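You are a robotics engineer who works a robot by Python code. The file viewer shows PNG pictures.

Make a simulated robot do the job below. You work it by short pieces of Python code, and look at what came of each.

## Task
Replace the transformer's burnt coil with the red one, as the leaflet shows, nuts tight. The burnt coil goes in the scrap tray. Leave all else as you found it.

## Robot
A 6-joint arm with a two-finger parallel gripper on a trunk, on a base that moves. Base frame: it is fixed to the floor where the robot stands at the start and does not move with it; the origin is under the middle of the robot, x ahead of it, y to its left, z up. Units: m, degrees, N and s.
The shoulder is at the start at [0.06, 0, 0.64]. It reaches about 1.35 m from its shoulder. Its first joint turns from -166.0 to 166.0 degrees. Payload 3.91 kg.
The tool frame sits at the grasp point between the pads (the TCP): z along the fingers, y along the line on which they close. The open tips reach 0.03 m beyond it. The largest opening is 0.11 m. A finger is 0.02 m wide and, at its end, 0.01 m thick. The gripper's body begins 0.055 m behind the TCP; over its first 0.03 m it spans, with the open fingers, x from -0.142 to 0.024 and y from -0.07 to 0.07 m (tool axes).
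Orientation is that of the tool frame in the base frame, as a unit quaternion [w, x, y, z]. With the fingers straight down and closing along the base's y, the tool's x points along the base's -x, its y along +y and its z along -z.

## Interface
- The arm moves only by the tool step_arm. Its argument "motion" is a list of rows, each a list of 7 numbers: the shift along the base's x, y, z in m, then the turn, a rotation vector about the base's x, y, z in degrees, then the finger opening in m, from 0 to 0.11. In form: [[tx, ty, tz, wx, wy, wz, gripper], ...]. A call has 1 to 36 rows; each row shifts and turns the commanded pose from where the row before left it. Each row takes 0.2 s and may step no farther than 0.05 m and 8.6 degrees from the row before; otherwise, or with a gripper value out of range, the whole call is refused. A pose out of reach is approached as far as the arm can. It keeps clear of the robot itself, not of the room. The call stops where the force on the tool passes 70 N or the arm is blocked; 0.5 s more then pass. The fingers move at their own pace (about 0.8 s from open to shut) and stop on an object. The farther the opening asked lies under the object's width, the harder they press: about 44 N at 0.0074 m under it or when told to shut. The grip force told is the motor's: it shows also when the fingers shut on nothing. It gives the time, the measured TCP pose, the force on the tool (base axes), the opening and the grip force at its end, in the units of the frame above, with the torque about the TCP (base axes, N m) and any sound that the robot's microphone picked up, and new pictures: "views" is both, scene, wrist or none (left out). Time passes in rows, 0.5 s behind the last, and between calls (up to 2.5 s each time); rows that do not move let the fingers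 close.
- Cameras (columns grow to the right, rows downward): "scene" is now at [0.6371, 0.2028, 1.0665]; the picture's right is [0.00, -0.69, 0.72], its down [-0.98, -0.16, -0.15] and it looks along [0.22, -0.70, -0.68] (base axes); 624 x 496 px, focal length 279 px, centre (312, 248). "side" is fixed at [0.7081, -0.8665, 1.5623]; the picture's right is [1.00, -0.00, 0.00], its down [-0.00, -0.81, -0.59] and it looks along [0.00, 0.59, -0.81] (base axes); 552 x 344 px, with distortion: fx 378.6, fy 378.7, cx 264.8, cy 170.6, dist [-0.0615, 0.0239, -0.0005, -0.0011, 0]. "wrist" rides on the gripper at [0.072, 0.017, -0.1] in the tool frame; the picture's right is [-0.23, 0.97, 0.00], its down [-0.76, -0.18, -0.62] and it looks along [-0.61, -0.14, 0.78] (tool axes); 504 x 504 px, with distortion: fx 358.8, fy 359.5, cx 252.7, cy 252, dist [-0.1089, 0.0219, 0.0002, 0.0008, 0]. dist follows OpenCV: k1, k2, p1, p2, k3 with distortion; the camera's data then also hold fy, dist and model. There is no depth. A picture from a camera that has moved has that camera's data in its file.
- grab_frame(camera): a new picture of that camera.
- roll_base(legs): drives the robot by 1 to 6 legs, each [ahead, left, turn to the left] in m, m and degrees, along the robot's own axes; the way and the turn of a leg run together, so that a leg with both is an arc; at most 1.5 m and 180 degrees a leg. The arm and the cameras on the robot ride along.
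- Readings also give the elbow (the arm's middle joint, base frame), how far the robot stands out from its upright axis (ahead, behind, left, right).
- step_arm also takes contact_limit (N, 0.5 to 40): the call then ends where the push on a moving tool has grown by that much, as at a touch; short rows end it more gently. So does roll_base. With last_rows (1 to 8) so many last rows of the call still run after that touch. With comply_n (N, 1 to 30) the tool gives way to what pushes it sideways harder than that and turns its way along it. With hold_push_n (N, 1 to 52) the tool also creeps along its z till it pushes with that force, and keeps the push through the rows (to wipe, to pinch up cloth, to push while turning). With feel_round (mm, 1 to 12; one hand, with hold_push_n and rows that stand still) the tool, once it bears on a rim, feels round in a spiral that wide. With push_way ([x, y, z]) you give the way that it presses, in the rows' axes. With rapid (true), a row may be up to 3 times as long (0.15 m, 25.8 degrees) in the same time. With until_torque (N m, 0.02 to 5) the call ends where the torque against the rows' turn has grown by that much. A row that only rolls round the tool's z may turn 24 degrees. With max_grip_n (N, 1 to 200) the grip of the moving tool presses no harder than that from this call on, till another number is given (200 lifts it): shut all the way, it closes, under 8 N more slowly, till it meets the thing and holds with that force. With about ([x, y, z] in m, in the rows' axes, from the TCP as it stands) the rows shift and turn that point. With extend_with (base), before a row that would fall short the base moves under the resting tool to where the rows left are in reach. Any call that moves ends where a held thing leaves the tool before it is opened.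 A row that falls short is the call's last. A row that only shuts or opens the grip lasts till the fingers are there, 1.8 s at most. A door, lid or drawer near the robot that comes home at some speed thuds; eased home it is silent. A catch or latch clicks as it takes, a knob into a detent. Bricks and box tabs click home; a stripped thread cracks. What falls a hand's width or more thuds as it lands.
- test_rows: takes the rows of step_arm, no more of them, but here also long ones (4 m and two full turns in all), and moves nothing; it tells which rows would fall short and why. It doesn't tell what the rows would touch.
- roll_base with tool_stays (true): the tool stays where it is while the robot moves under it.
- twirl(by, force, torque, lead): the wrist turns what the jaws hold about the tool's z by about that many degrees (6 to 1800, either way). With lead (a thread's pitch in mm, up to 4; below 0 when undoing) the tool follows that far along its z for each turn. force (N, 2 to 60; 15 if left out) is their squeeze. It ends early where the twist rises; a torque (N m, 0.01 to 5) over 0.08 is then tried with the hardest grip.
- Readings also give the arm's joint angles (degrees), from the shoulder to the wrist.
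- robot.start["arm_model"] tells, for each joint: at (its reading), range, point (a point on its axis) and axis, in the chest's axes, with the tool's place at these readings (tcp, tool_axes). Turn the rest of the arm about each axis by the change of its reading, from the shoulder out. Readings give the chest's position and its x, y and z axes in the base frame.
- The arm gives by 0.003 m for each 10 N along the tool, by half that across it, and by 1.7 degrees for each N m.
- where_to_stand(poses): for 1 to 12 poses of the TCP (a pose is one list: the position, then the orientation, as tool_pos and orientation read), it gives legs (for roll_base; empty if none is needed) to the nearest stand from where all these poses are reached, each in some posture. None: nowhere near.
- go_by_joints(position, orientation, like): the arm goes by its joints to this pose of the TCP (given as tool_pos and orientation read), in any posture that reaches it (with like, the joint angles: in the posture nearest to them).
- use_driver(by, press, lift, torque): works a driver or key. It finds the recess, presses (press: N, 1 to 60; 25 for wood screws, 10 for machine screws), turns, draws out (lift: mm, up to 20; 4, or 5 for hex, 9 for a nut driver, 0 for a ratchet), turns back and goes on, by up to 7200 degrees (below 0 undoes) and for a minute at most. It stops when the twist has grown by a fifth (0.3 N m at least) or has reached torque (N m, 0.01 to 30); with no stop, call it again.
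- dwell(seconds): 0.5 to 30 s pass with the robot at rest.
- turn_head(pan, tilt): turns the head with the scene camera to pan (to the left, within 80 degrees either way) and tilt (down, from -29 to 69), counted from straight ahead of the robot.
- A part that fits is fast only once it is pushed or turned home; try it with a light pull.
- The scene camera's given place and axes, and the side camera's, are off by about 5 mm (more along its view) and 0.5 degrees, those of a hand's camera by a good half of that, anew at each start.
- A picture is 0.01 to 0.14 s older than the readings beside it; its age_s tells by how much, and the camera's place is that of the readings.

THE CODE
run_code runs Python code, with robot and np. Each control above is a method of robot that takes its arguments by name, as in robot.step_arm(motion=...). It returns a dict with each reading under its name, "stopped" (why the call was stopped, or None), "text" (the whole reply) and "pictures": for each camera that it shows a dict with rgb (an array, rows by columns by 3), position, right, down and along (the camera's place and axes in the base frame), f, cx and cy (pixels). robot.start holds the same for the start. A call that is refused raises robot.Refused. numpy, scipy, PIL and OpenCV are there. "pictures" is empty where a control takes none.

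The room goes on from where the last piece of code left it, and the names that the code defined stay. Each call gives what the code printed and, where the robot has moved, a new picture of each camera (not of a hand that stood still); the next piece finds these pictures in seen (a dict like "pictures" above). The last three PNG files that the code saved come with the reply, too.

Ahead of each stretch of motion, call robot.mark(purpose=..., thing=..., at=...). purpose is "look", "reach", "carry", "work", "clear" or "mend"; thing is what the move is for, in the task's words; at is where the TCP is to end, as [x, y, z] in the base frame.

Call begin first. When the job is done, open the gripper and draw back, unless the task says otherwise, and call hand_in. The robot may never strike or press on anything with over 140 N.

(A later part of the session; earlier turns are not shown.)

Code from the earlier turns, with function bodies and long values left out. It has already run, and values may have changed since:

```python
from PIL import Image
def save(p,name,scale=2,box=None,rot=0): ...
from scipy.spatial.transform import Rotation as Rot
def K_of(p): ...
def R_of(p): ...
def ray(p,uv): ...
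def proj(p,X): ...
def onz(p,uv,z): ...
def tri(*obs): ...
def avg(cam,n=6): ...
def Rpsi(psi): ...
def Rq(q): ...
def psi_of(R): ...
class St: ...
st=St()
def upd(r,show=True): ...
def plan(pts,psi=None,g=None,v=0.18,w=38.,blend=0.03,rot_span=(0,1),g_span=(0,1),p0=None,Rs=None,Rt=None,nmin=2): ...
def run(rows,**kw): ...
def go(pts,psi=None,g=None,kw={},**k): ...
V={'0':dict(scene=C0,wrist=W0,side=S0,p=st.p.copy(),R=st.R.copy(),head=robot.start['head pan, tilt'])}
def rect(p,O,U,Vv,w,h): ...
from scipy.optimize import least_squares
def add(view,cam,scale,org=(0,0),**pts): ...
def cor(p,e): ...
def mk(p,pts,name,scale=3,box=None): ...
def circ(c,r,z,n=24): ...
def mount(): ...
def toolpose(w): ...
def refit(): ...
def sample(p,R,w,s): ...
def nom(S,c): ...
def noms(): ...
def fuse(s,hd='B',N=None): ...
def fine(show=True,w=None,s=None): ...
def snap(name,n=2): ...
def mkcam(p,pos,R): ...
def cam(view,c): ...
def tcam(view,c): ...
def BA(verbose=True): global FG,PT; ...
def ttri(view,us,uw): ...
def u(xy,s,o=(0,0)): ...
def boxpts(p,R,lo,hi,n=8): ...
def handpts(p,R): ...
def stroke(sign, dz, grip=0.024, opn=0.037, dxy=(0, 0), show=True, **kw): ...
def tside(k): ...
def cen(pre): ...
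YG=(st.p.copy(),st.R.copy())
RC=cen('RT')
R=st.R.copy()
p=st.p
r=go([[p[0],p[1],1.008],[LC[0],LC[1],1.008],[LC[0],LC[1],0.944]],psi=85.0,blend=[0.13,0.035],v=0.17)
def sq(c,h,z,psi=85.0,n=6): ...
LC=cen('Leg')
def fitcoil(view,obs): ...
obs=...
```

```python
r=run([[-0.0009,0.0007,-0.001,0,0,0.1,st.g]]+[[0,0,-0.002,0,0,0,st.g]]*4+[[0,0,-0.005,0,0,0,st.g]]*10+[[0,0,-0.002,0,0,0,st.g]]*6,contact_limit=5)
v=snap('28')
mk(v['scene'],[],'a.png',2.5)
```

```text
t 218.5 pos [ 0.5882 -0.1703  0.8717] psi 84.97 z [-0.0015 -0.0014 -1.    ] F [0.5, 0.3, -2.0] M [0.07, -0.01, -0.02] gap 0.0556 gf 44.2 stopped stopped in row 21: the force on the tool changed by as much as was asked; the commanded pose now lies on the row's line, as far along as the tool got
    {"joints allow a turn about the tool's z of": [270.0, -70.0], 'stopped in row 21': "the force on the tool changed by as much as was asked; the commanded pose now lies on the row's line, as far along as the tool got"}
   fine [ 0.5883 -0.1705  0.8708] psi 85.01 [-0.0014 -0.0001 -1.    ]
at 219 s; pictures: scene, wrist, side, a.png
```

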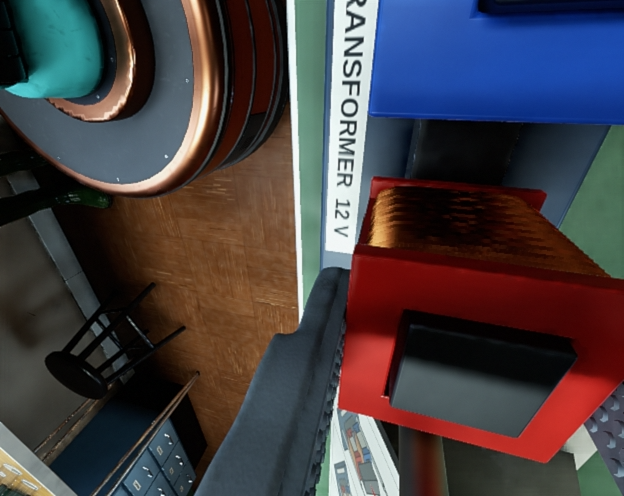

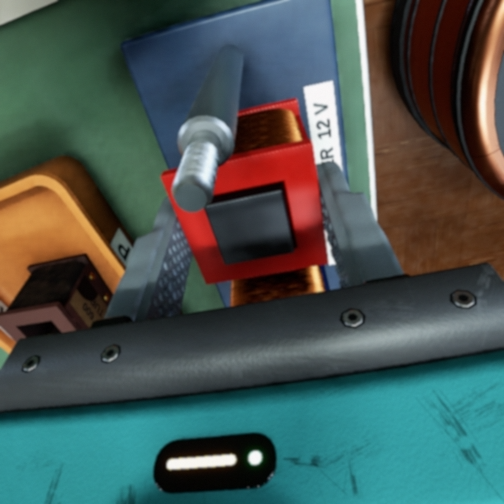

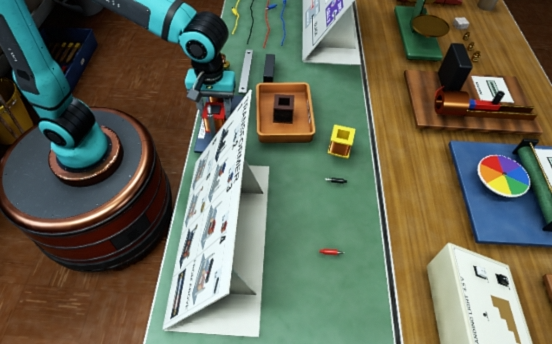

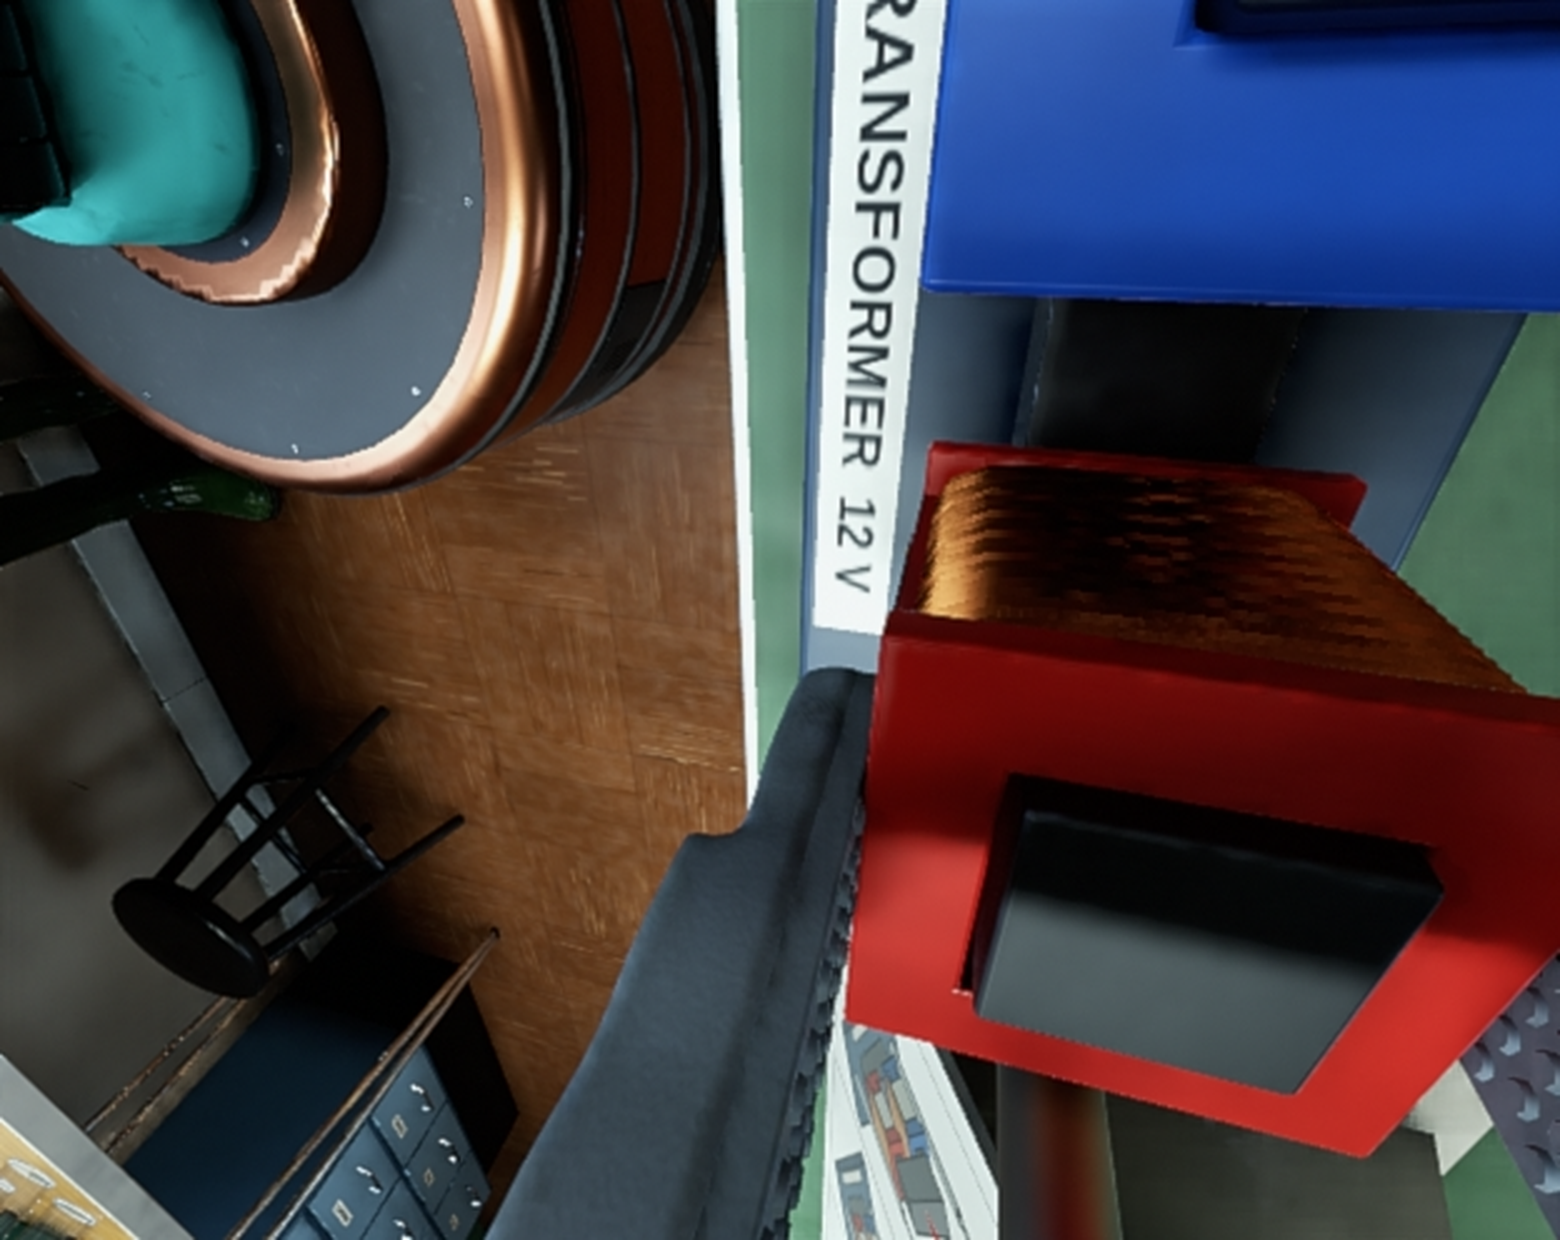

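```python
robot.mark(purpose='clear',thing='red coil',at=[*map(float,st.p[:2]),0.93])
p=st.p.copy(); R=st.R.copy()
run([[0,0,0,0,0,0,0.072]]); st.p,st.R=p,R
YP=np.array([0.7348,0.0994,0.797])
robot.mark(purpose='reach',thing='yoke',at=list(YP))
go([[p[0],p[1],0.975],[YP[0],YP[1],0.955],[YP[0],YP[1],0.815]],psi=85.15,g=0.05,blend=[0.04,0.09],g_span=(0.25,0.7),v=0.19)
run([[0,0,-0.010,0,0,0,0.05],[0,0,-0.006,0,0,0,0.045],[0,0,-0.002,0,0,0,0.04]])
v=snap('29')
mk(v['scene'],[],'a.png',3); mk(v['wrist'],[],'b.png',3)
def blend2(k1,k2,name,gain=1.5):
    out=[]
    for c,a,b in (('scene',300,624),('wrist',120,380)):
        A=V[k1][c]['rgb'][:496,a:b].mean(-1); B=V[k2][c]['rgb'][:496,a:b].mean(-1)
        out.append(np.stack([A,B,B],-1))
    im=255*(np.clip(np.hstack(out),0,255)/255)**(1/gain)
    Image.fromarray(im.astype(np.uint8)).resize((584*3,496*3),Image.LANCZOS).save(name)
blend2('29','18','c.png')
```

```text
t 219.1 pos [ 0.5884 -0.1708  0.871 ] psi 84.97 z [-0.0015 -0.0014 -1.    ] F [-0.3, -1.4, 0.1] M [-0.02, -0.02, 0.0] gap 0.0723 gf 0.2 stopped None
    {'mean force': [0.27, -0.34, -0.72], "joints allow a turn about the tool's z of": [270.0, -70.0]}
t 223.0 pos [0.7344 0.1014 0.8159] psi 85.38 z [-0.0014  0.0015 -1.    ] F [-0.1, -0.4, 0.6] M [0.02, 0.01, -0.01] gap 0.0495 gf 0.0 stopped None
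    {"joints allow a turn about the tool's z of": [250.0, -90.0]}
t 224.6 pos [0.7353 0.102  0.7974] psi 85.38 z [-0.0042  0.0016 -1.    ] F [0.3, -0.5, -1.0] M [-0.02, 0.01, -0.05] gap 0.0404 gf 0.1 stopped None
    {"joints allow a turn about the tool's z of": [250.0, -90.0]}
   fine [0.7356 0.1017 0.7972] psi 85.42 [-0.0036 -0.0003 -1.    ]
at 225 s; pictures: scene, wrist, side, a.png, b.png, c.png
```

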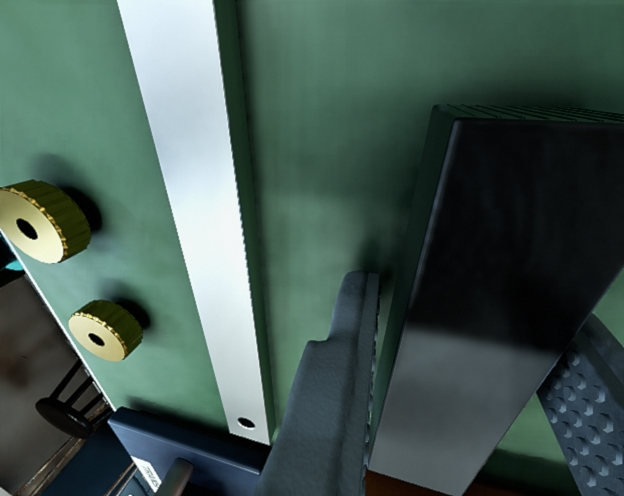

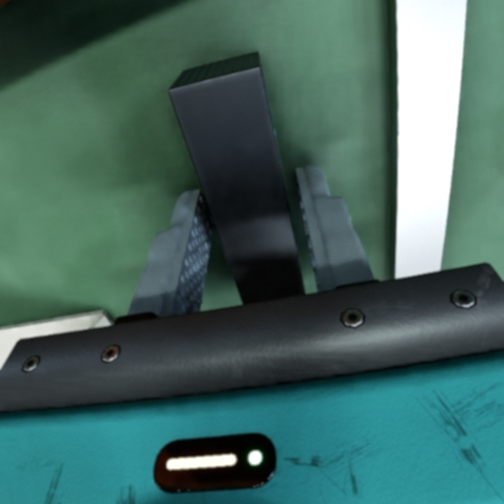

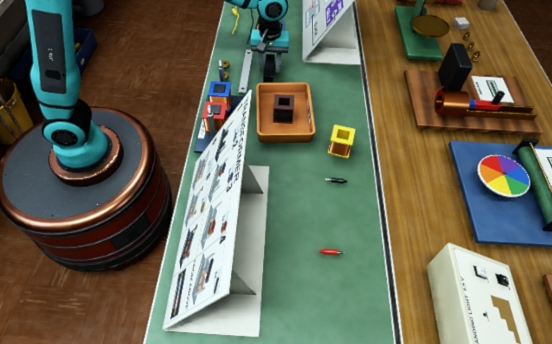

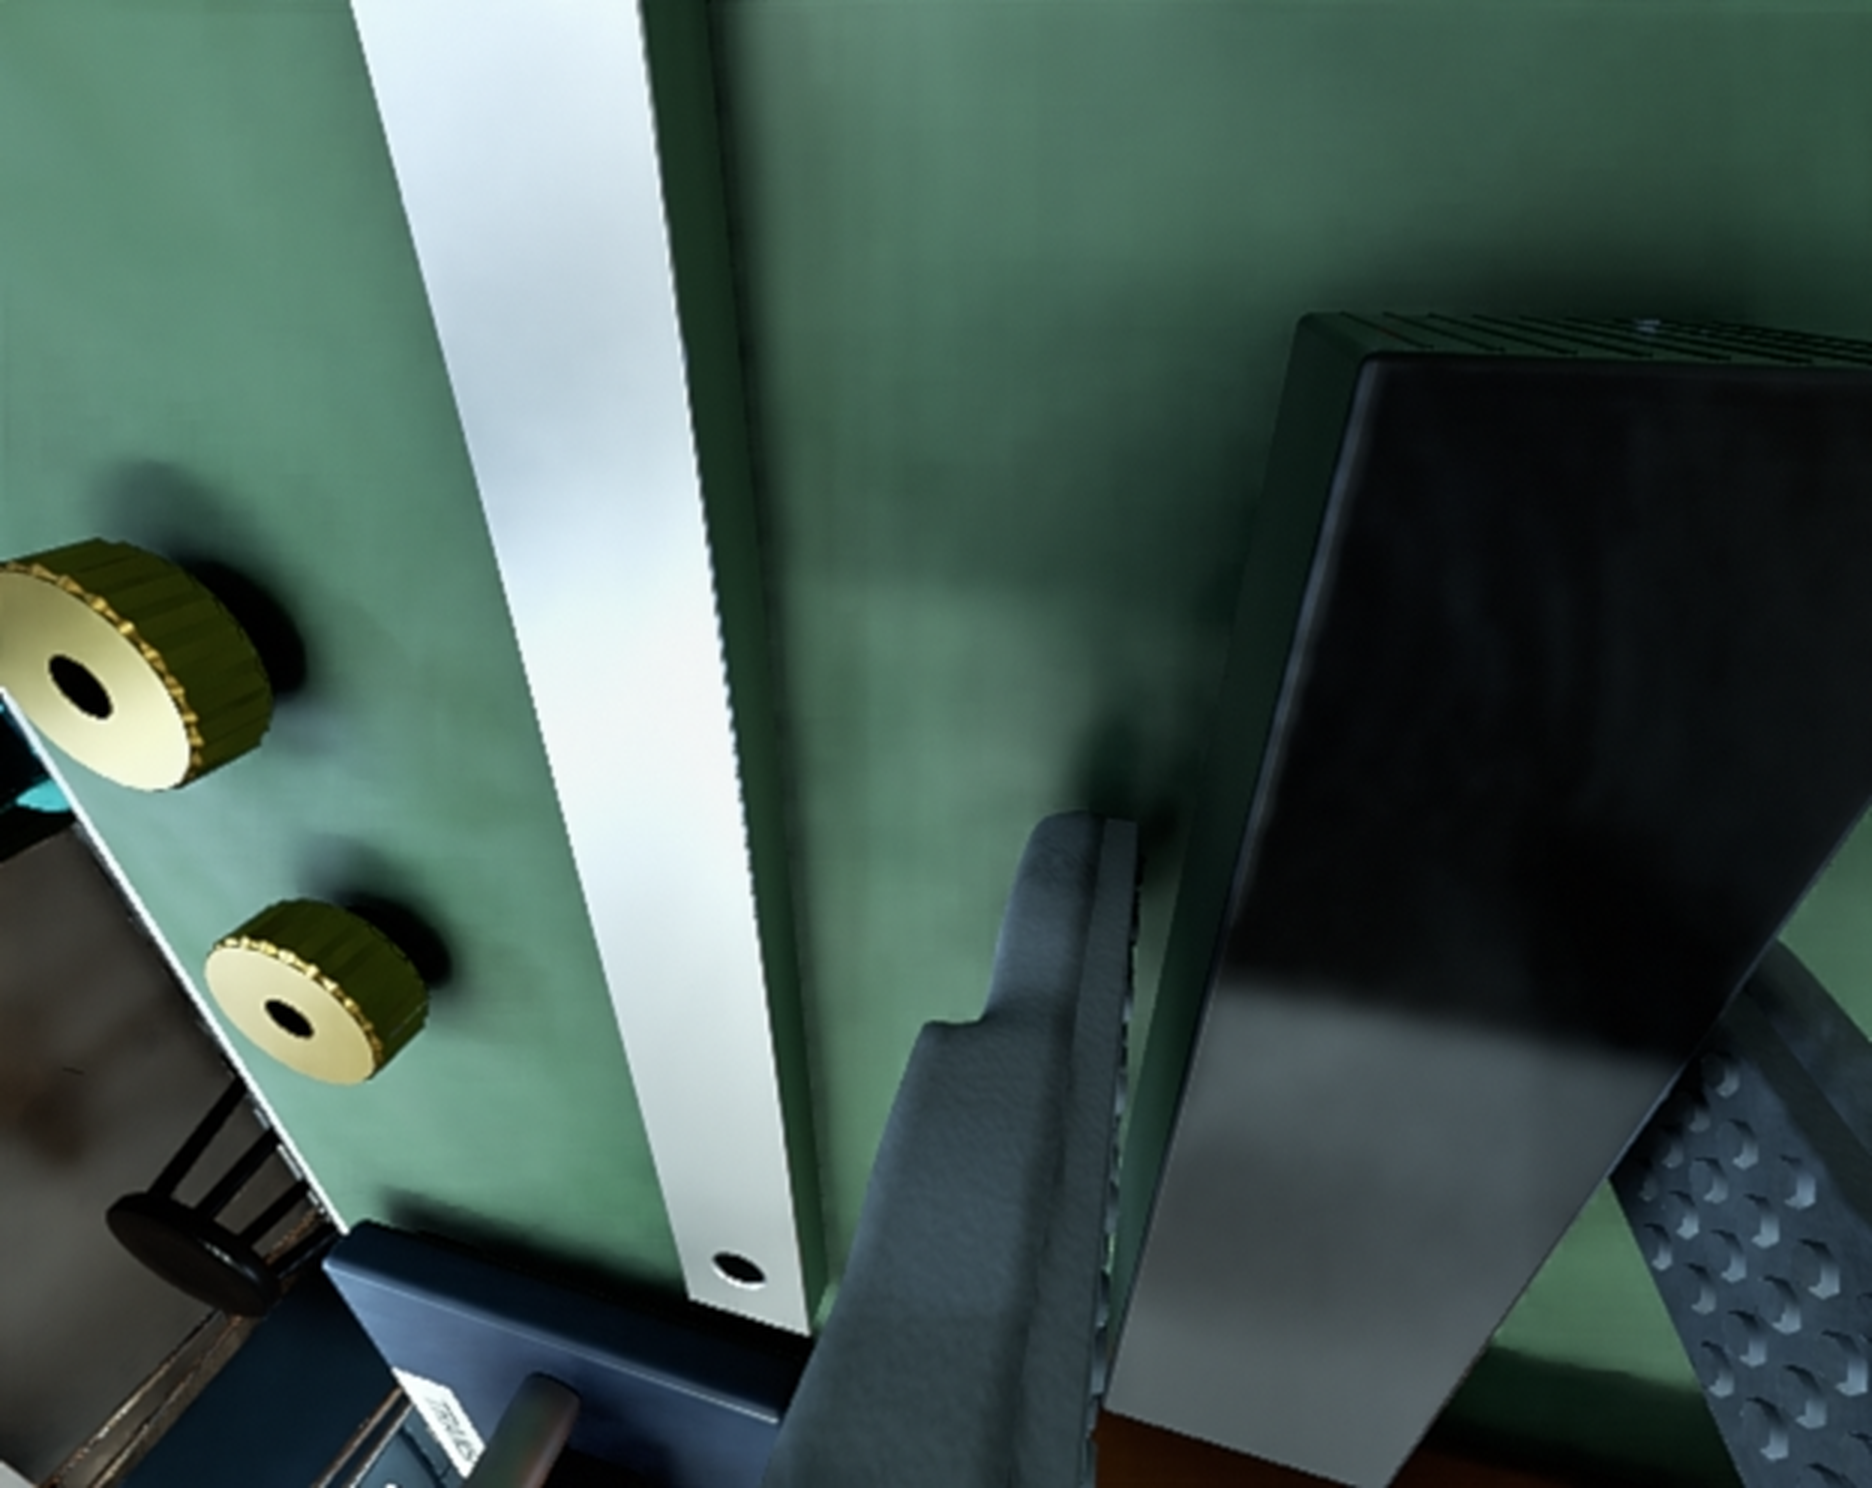

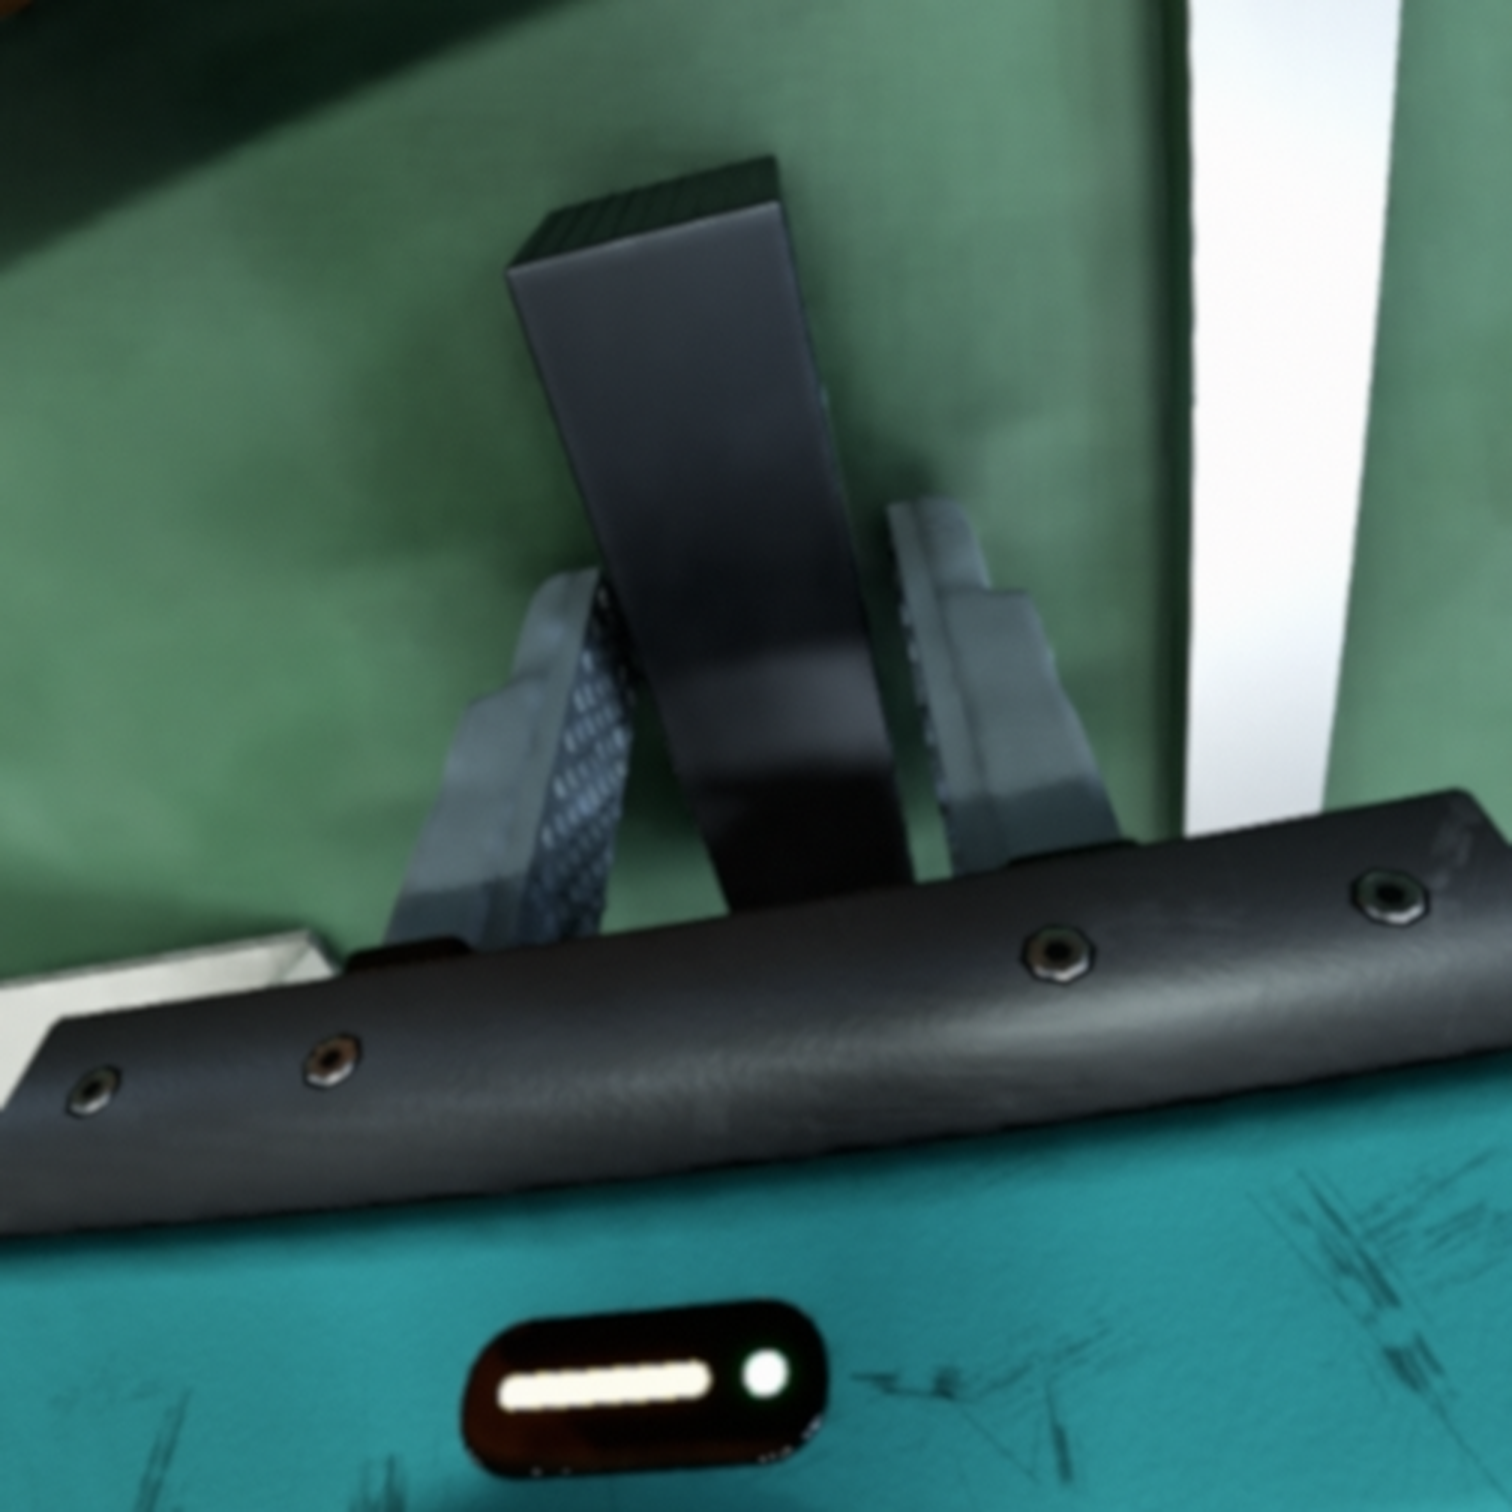

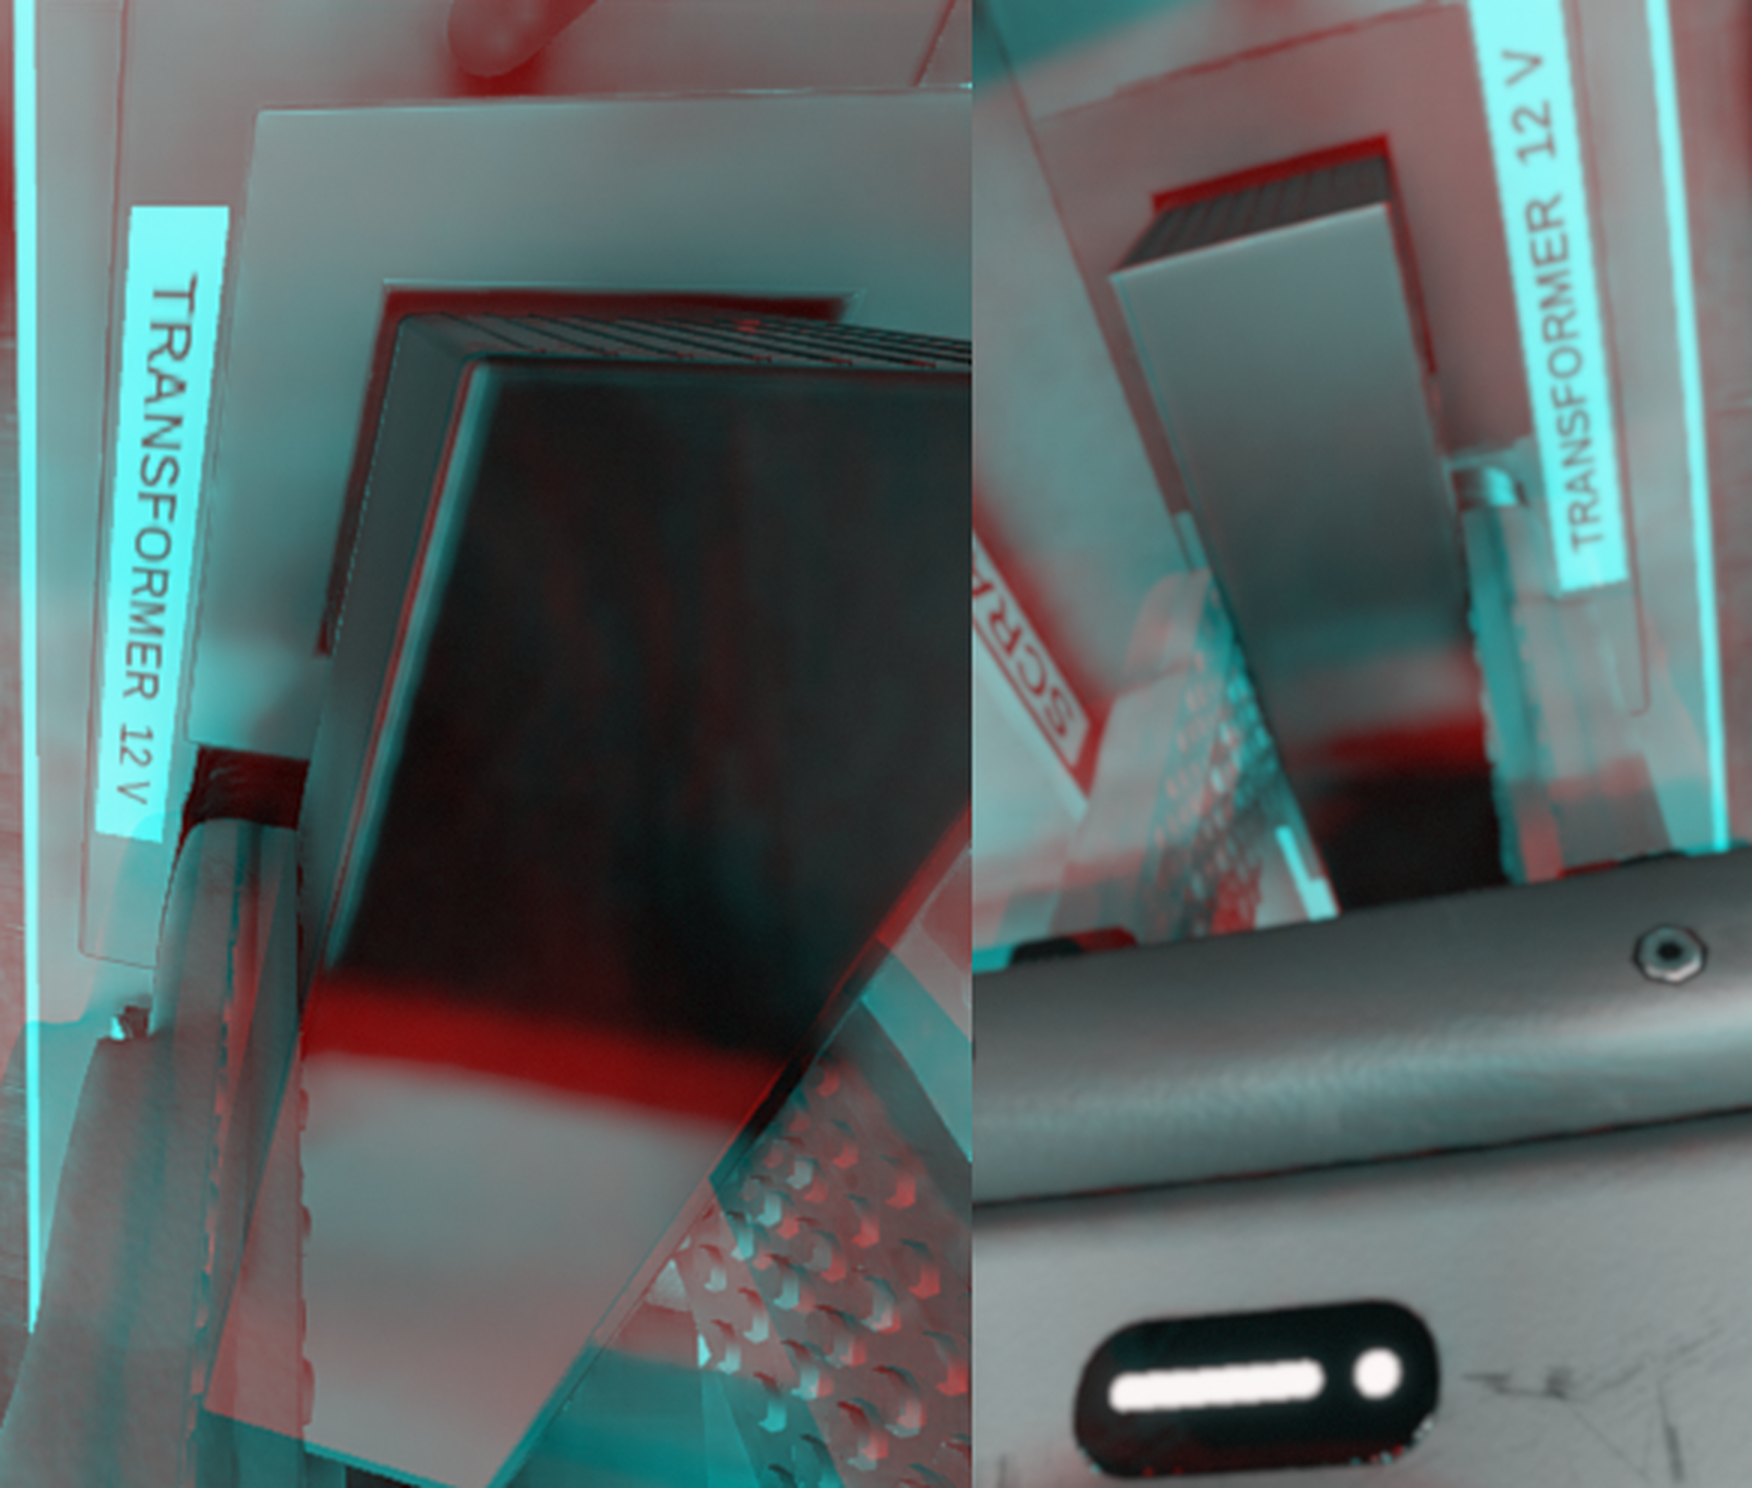

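```python
p=st.p.copy(); R=st.R.copy()
run([[0,0,0,0,0,0,0.015]]); st.p,st.R=p,R
T=YG[0]
robot.mark(purpose='carry',thing='yoke',at=list(map(float,T)))
r=go([[p[0],p[1],0.945],[T[0],T[1],0.99],[T[0],T[1],0.919]],psi=85.1,blend=[0.07,0.035],v=0.14)
if not r['stopped']: run([[0,0,-0.004,0,0,0,st.g],[0,0,-0.003,0,0,0,st.g],[0,0,-0.001,0,0,0,st.g]])
v=snap('30')
blend2('30','18','c.png')
```

```text
t 225.2 pos [0.7364 0.1002 0.7965] psi 85.38 z [-0.0015 -0.0014 -1.    ] F [0.1, 0.3, 1.1] M [-0.01, -0.03, -0.09] gap 0.0298 gf 43.9 stopped None
    {'mean force': [-0.35, 0.43, -0.48], "joints allow a turn about the tool's z of": [250.0, -90.0]}
t 230.3 pos [ 0.5931 -0.1294  0.9185] psi 84.97 z [ 0.0015  0.0014 -1.    ] F [-0.3, -0.1, -7.0] M [-0.02, -0.03, -0.01] gap 0.0298 gf 44.0 stopped None
    {"joints allow a turn about the tool's z of": [270.0, -70.0]}
t 231.3 pos [ 0.5918 -0.1304  0.911 ] psi 84.97 z [ 0.0015  0.0014 -1.    ] F [0.9, 0.2, -7.9] M [-0.02, -0.02, 0.01] gap 0.0298 gf 43.7 stopped None
    {"joints allow a turn about the tool's z of": [270.0, -70.0]}
   fine [ 0.5923 -0.1305  0.9113] psi 85.07 [ 0.0007  0.0019 -1.    ]
at 231 s; pictures: scene, wrist, side, c.png
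```

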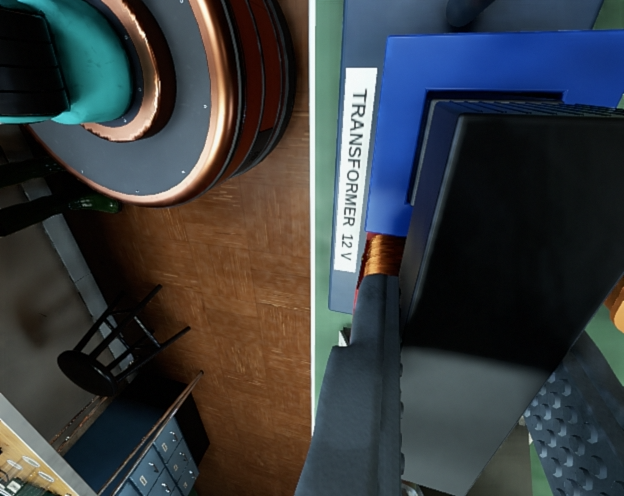

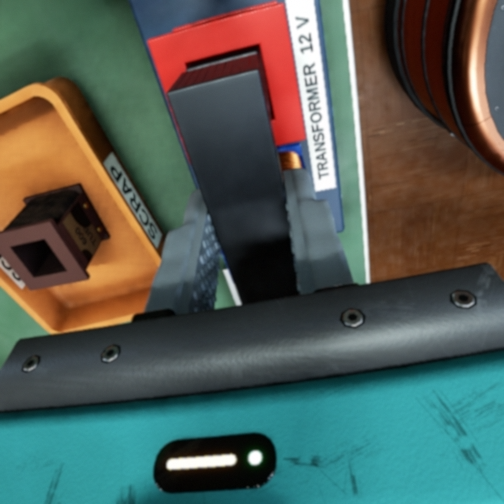

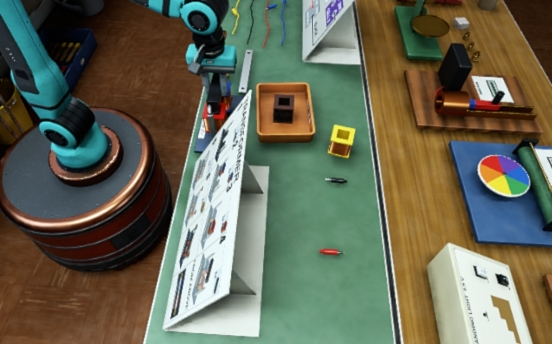

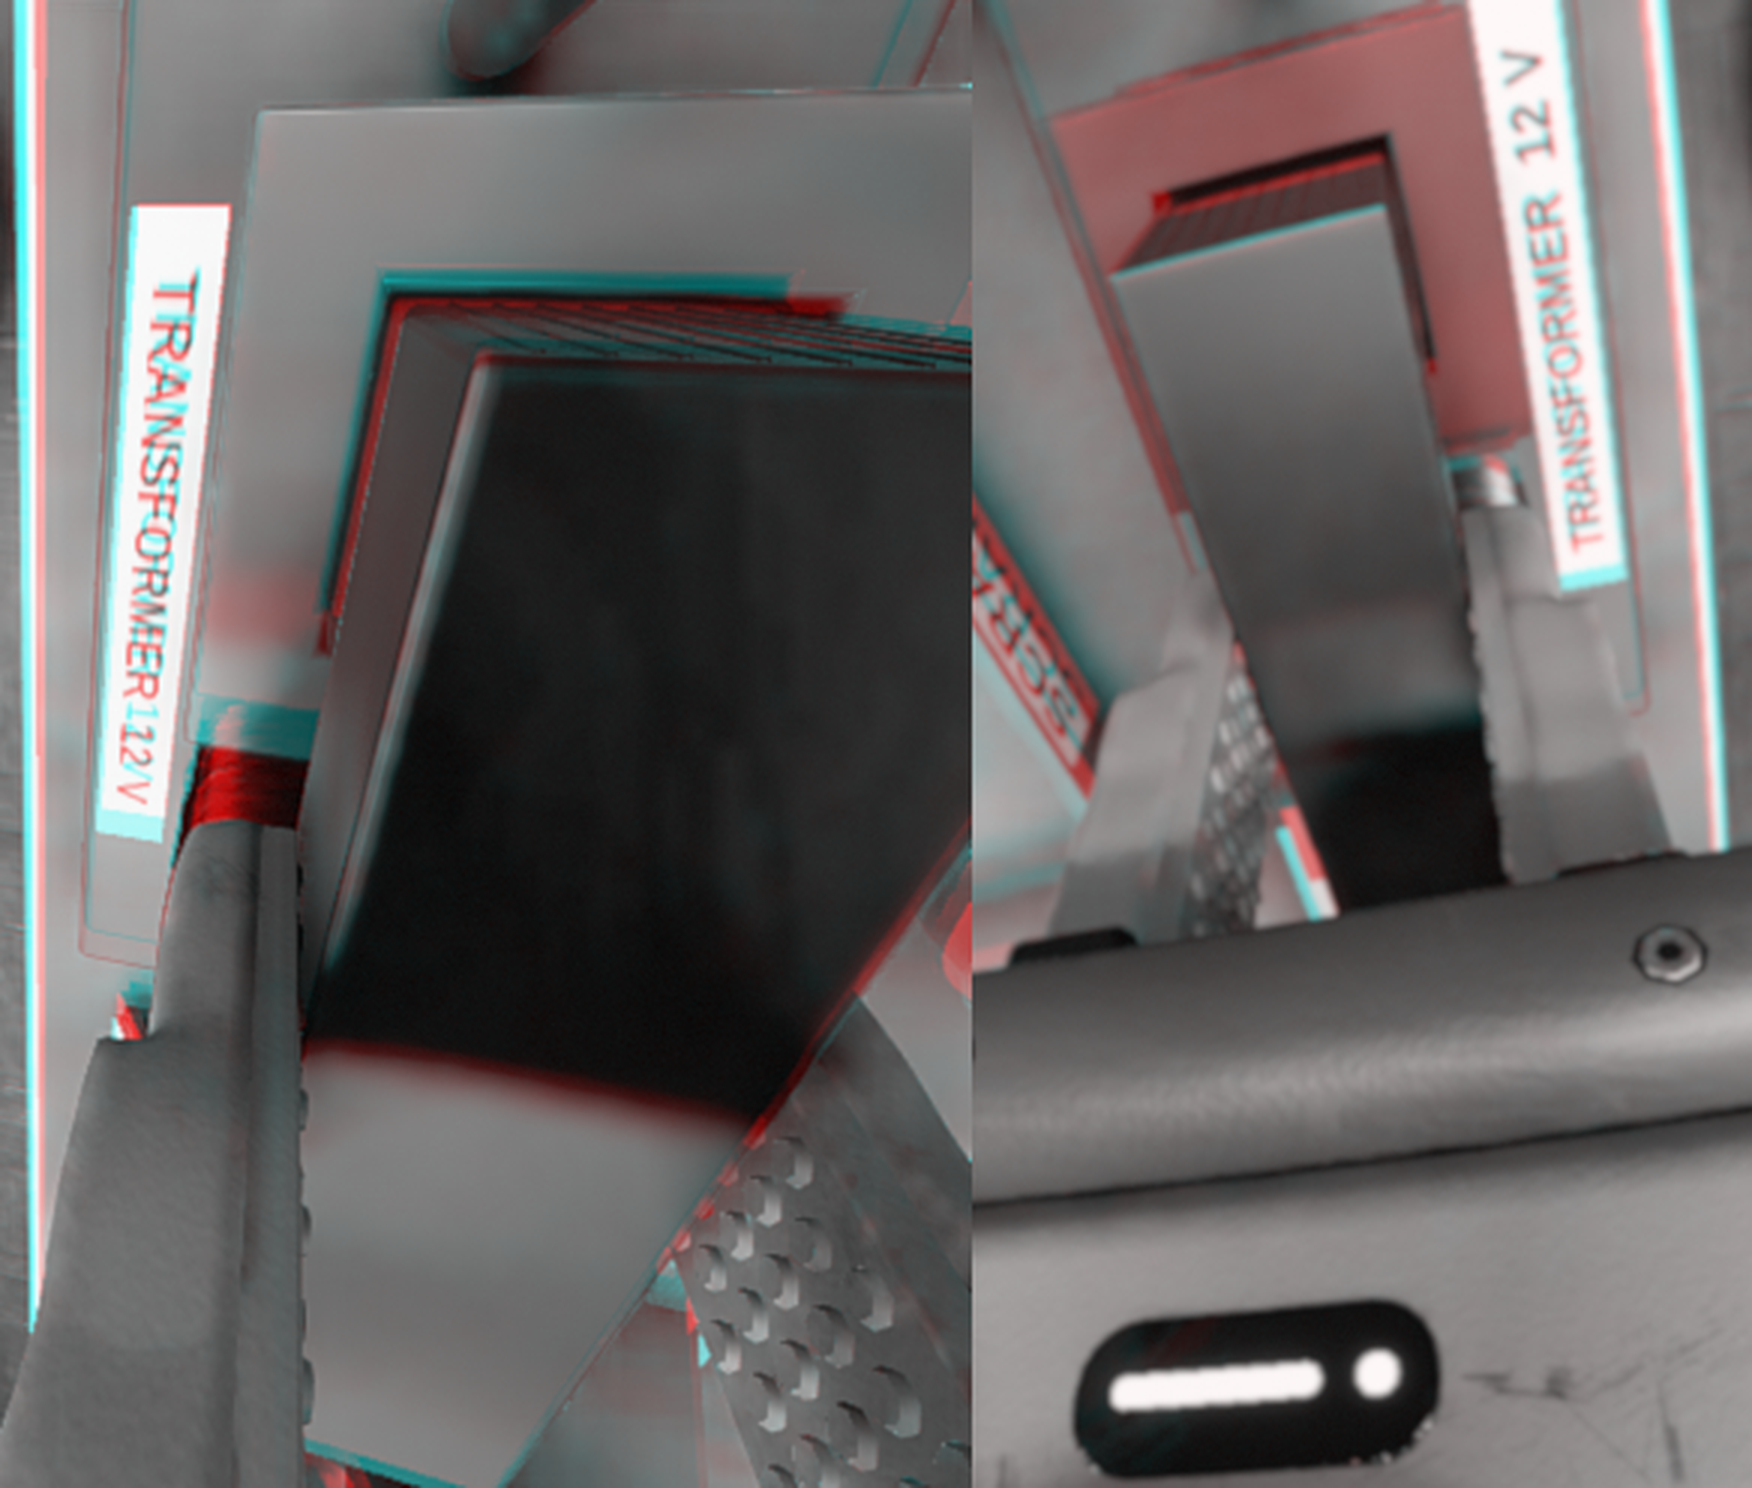

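```python
r=run([[0.0006,0.0006,-0.002,0,0,0,st.g]]+[[0,0,-0.002,0,0,0,st.g]]*7,contact_limit=8)
v=snap('31'); blend2('31','18','c.png')
```

```text
t 233.4 pos [ 0.5919 -0.1299  0.9034] psi 85.06 z [-0.0015 -0.0014 -1.    ] F [0.0, 0.3, -4.3] M [-0.13, 0.04, -0.01] gap 0.0298 gf 44.2 stopped stopped in row 8: the force on the tool changed by as much as was asked; the commanded pose now lies on the row's line, as far along as the tool got
    {"joints allow a turn about the tool's z of": [270.0, -70.0], 'stopped in row 8': "the force on the tool changed by as much as was asked; the commanded pose now lies on the row's line, as far along as the tool got"}
   fine [ 0.5929 -0.1302  0.9028] psi 85.09 [-0.001  -0.0006 -1.    ]
at 233 s; pictures: scene, wrist, side, c.png
```

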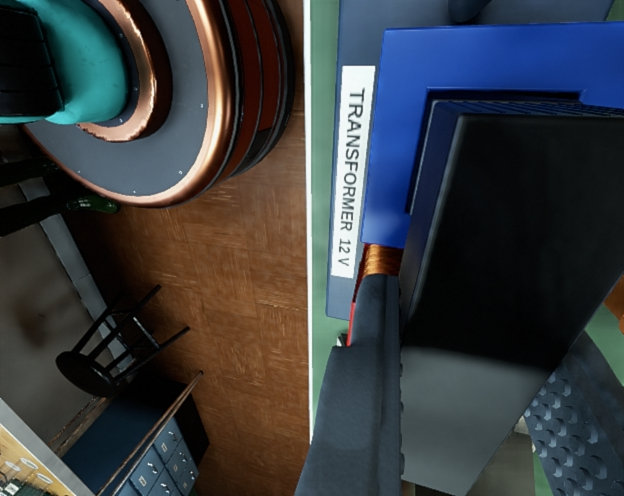

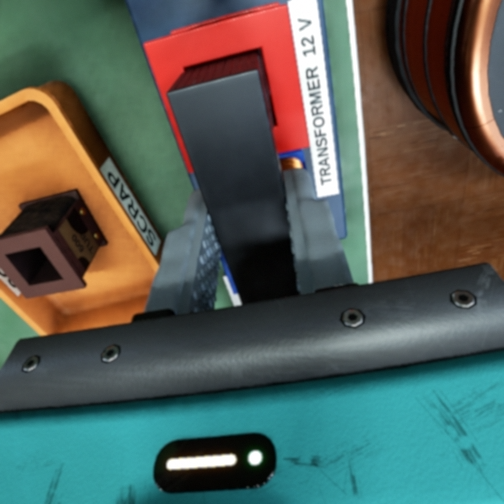

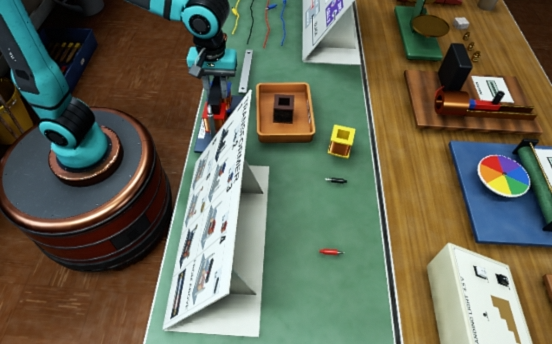

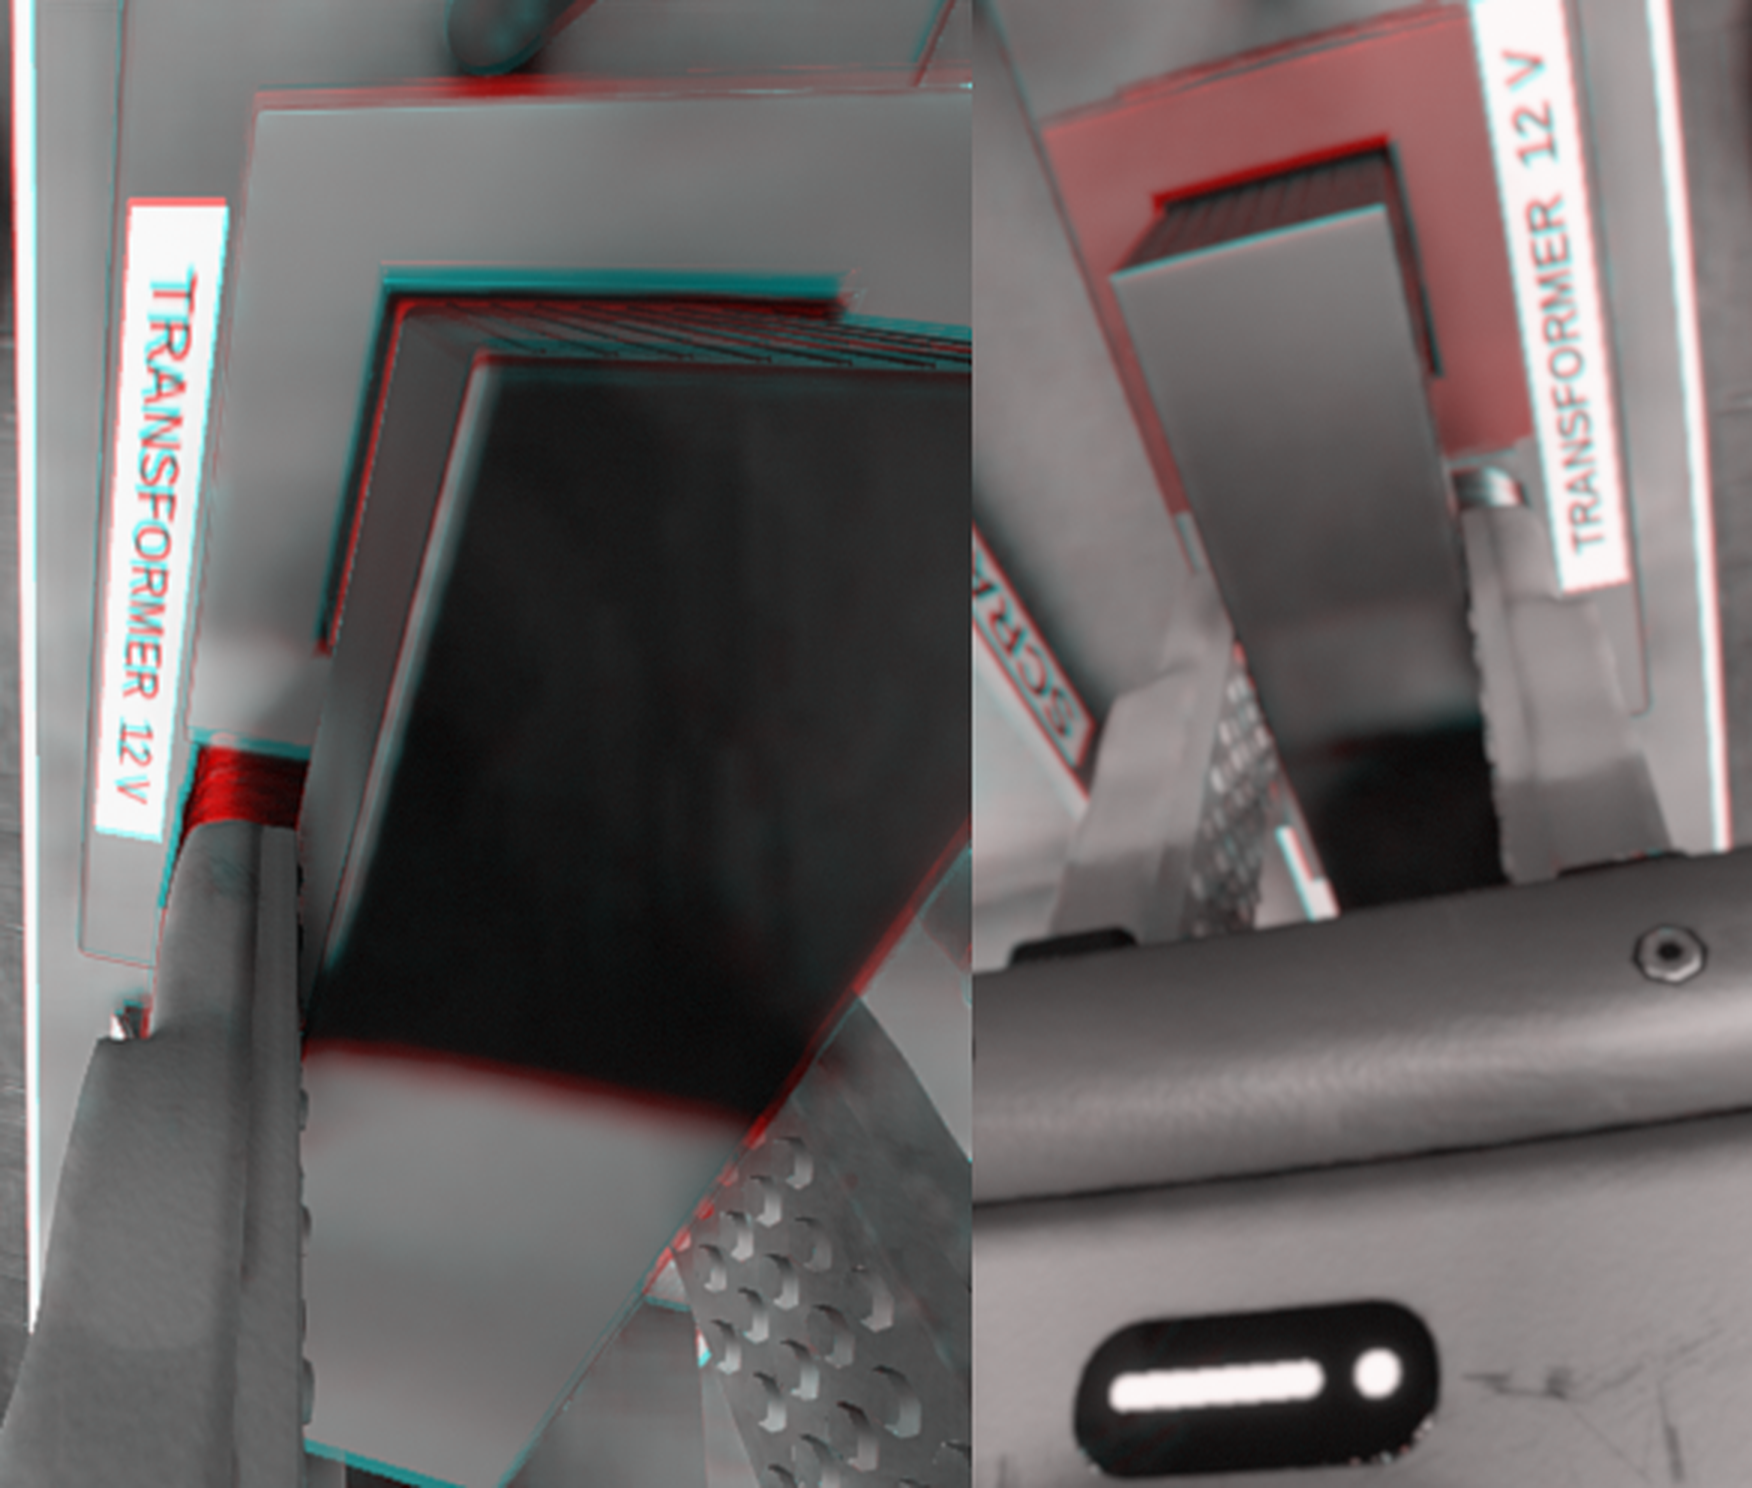

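```python
robot.mark(purpose='clear',thing='yoke',at=[*map(float,st.p[:2]),0.95])
run([[0,0,-0.001,0,0,0,st.g],[0,0,0,0,0,0,0.044]]); fine()
BP=np.array([0.6600,0.1002,0.7925])
robot.mark(purpose='reach',thing='clamp bar',at=list(BP))
p=st.p
go([[p[0],p[1],0.975],[0.63,-0.03,0.975],[BP[0],BP[1],0.955],[BP[0],BP[1],0.8125]],psi=85.0,g=0.04,blend=[0.03,0.04,0.08],g_span=(0.3,0.6),v=0.18)
run([[0,0,-0.006,0,0,0,st.g],[0,0,-0.003,0,0,0,st.g],[0,0,-0.001,0,0,0,st.g]])
v=snap('32'); mk(cam('32','scene'),[PT['holeR'],PT['nutL'],PT['nutR']],'a.png',3); mk(cam('16','scene'),[PT['holeR'],PT['nutL'],PT['nutR']],'b.png',3)
```

```text
t 234.2 pos [ 0.5923 -0.1296  0.903 ] psi 85.06 z [-0.0015 -0.0014 -1.    ] F [-0.1, -0.5, -0.5] M [-0.01, 0.01, -0.02] gap 0.0436 gf 0.1 stopped None
    {"joints allow a turn about the tool's z of": [270.0, -70.0]}
   fine [ 0.5933 -0.1298  0.9024] psi 85.10 [-0.0015 -0.0005 -1.    ]
t 237.6 pos [0.6618 0.1013 0.8127] psi 85.06 z [ 0.0085 -0.0004 -1.    ] F [0.3, -0.2, 0.0] M [0.0, 0.0, -0.01] gap 0.0405 gf 0.1 stopped None
    {"joints allow a turn about the tool's z of": [240.0, -90.0]}
t 239.2 pos [0.6595 0.0993 0.8022] psi 85.06 z [ 0.0085 -0.0004 -1.    ] F [0.0, 0.3, -0.3] M [0.0, -0.01, 0.0] gap 0.0405 gf 0.0 stopped None
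    {"joints allow a turn about the tool's z of": [240.0, -90.0]}
   fine [0.6607 0.0994 0.8021] psi 85.07 [ 0.0064  0.0013 -1.    ]
at 239 s; pictures: scene, wrist, side, a.png, b.png
```

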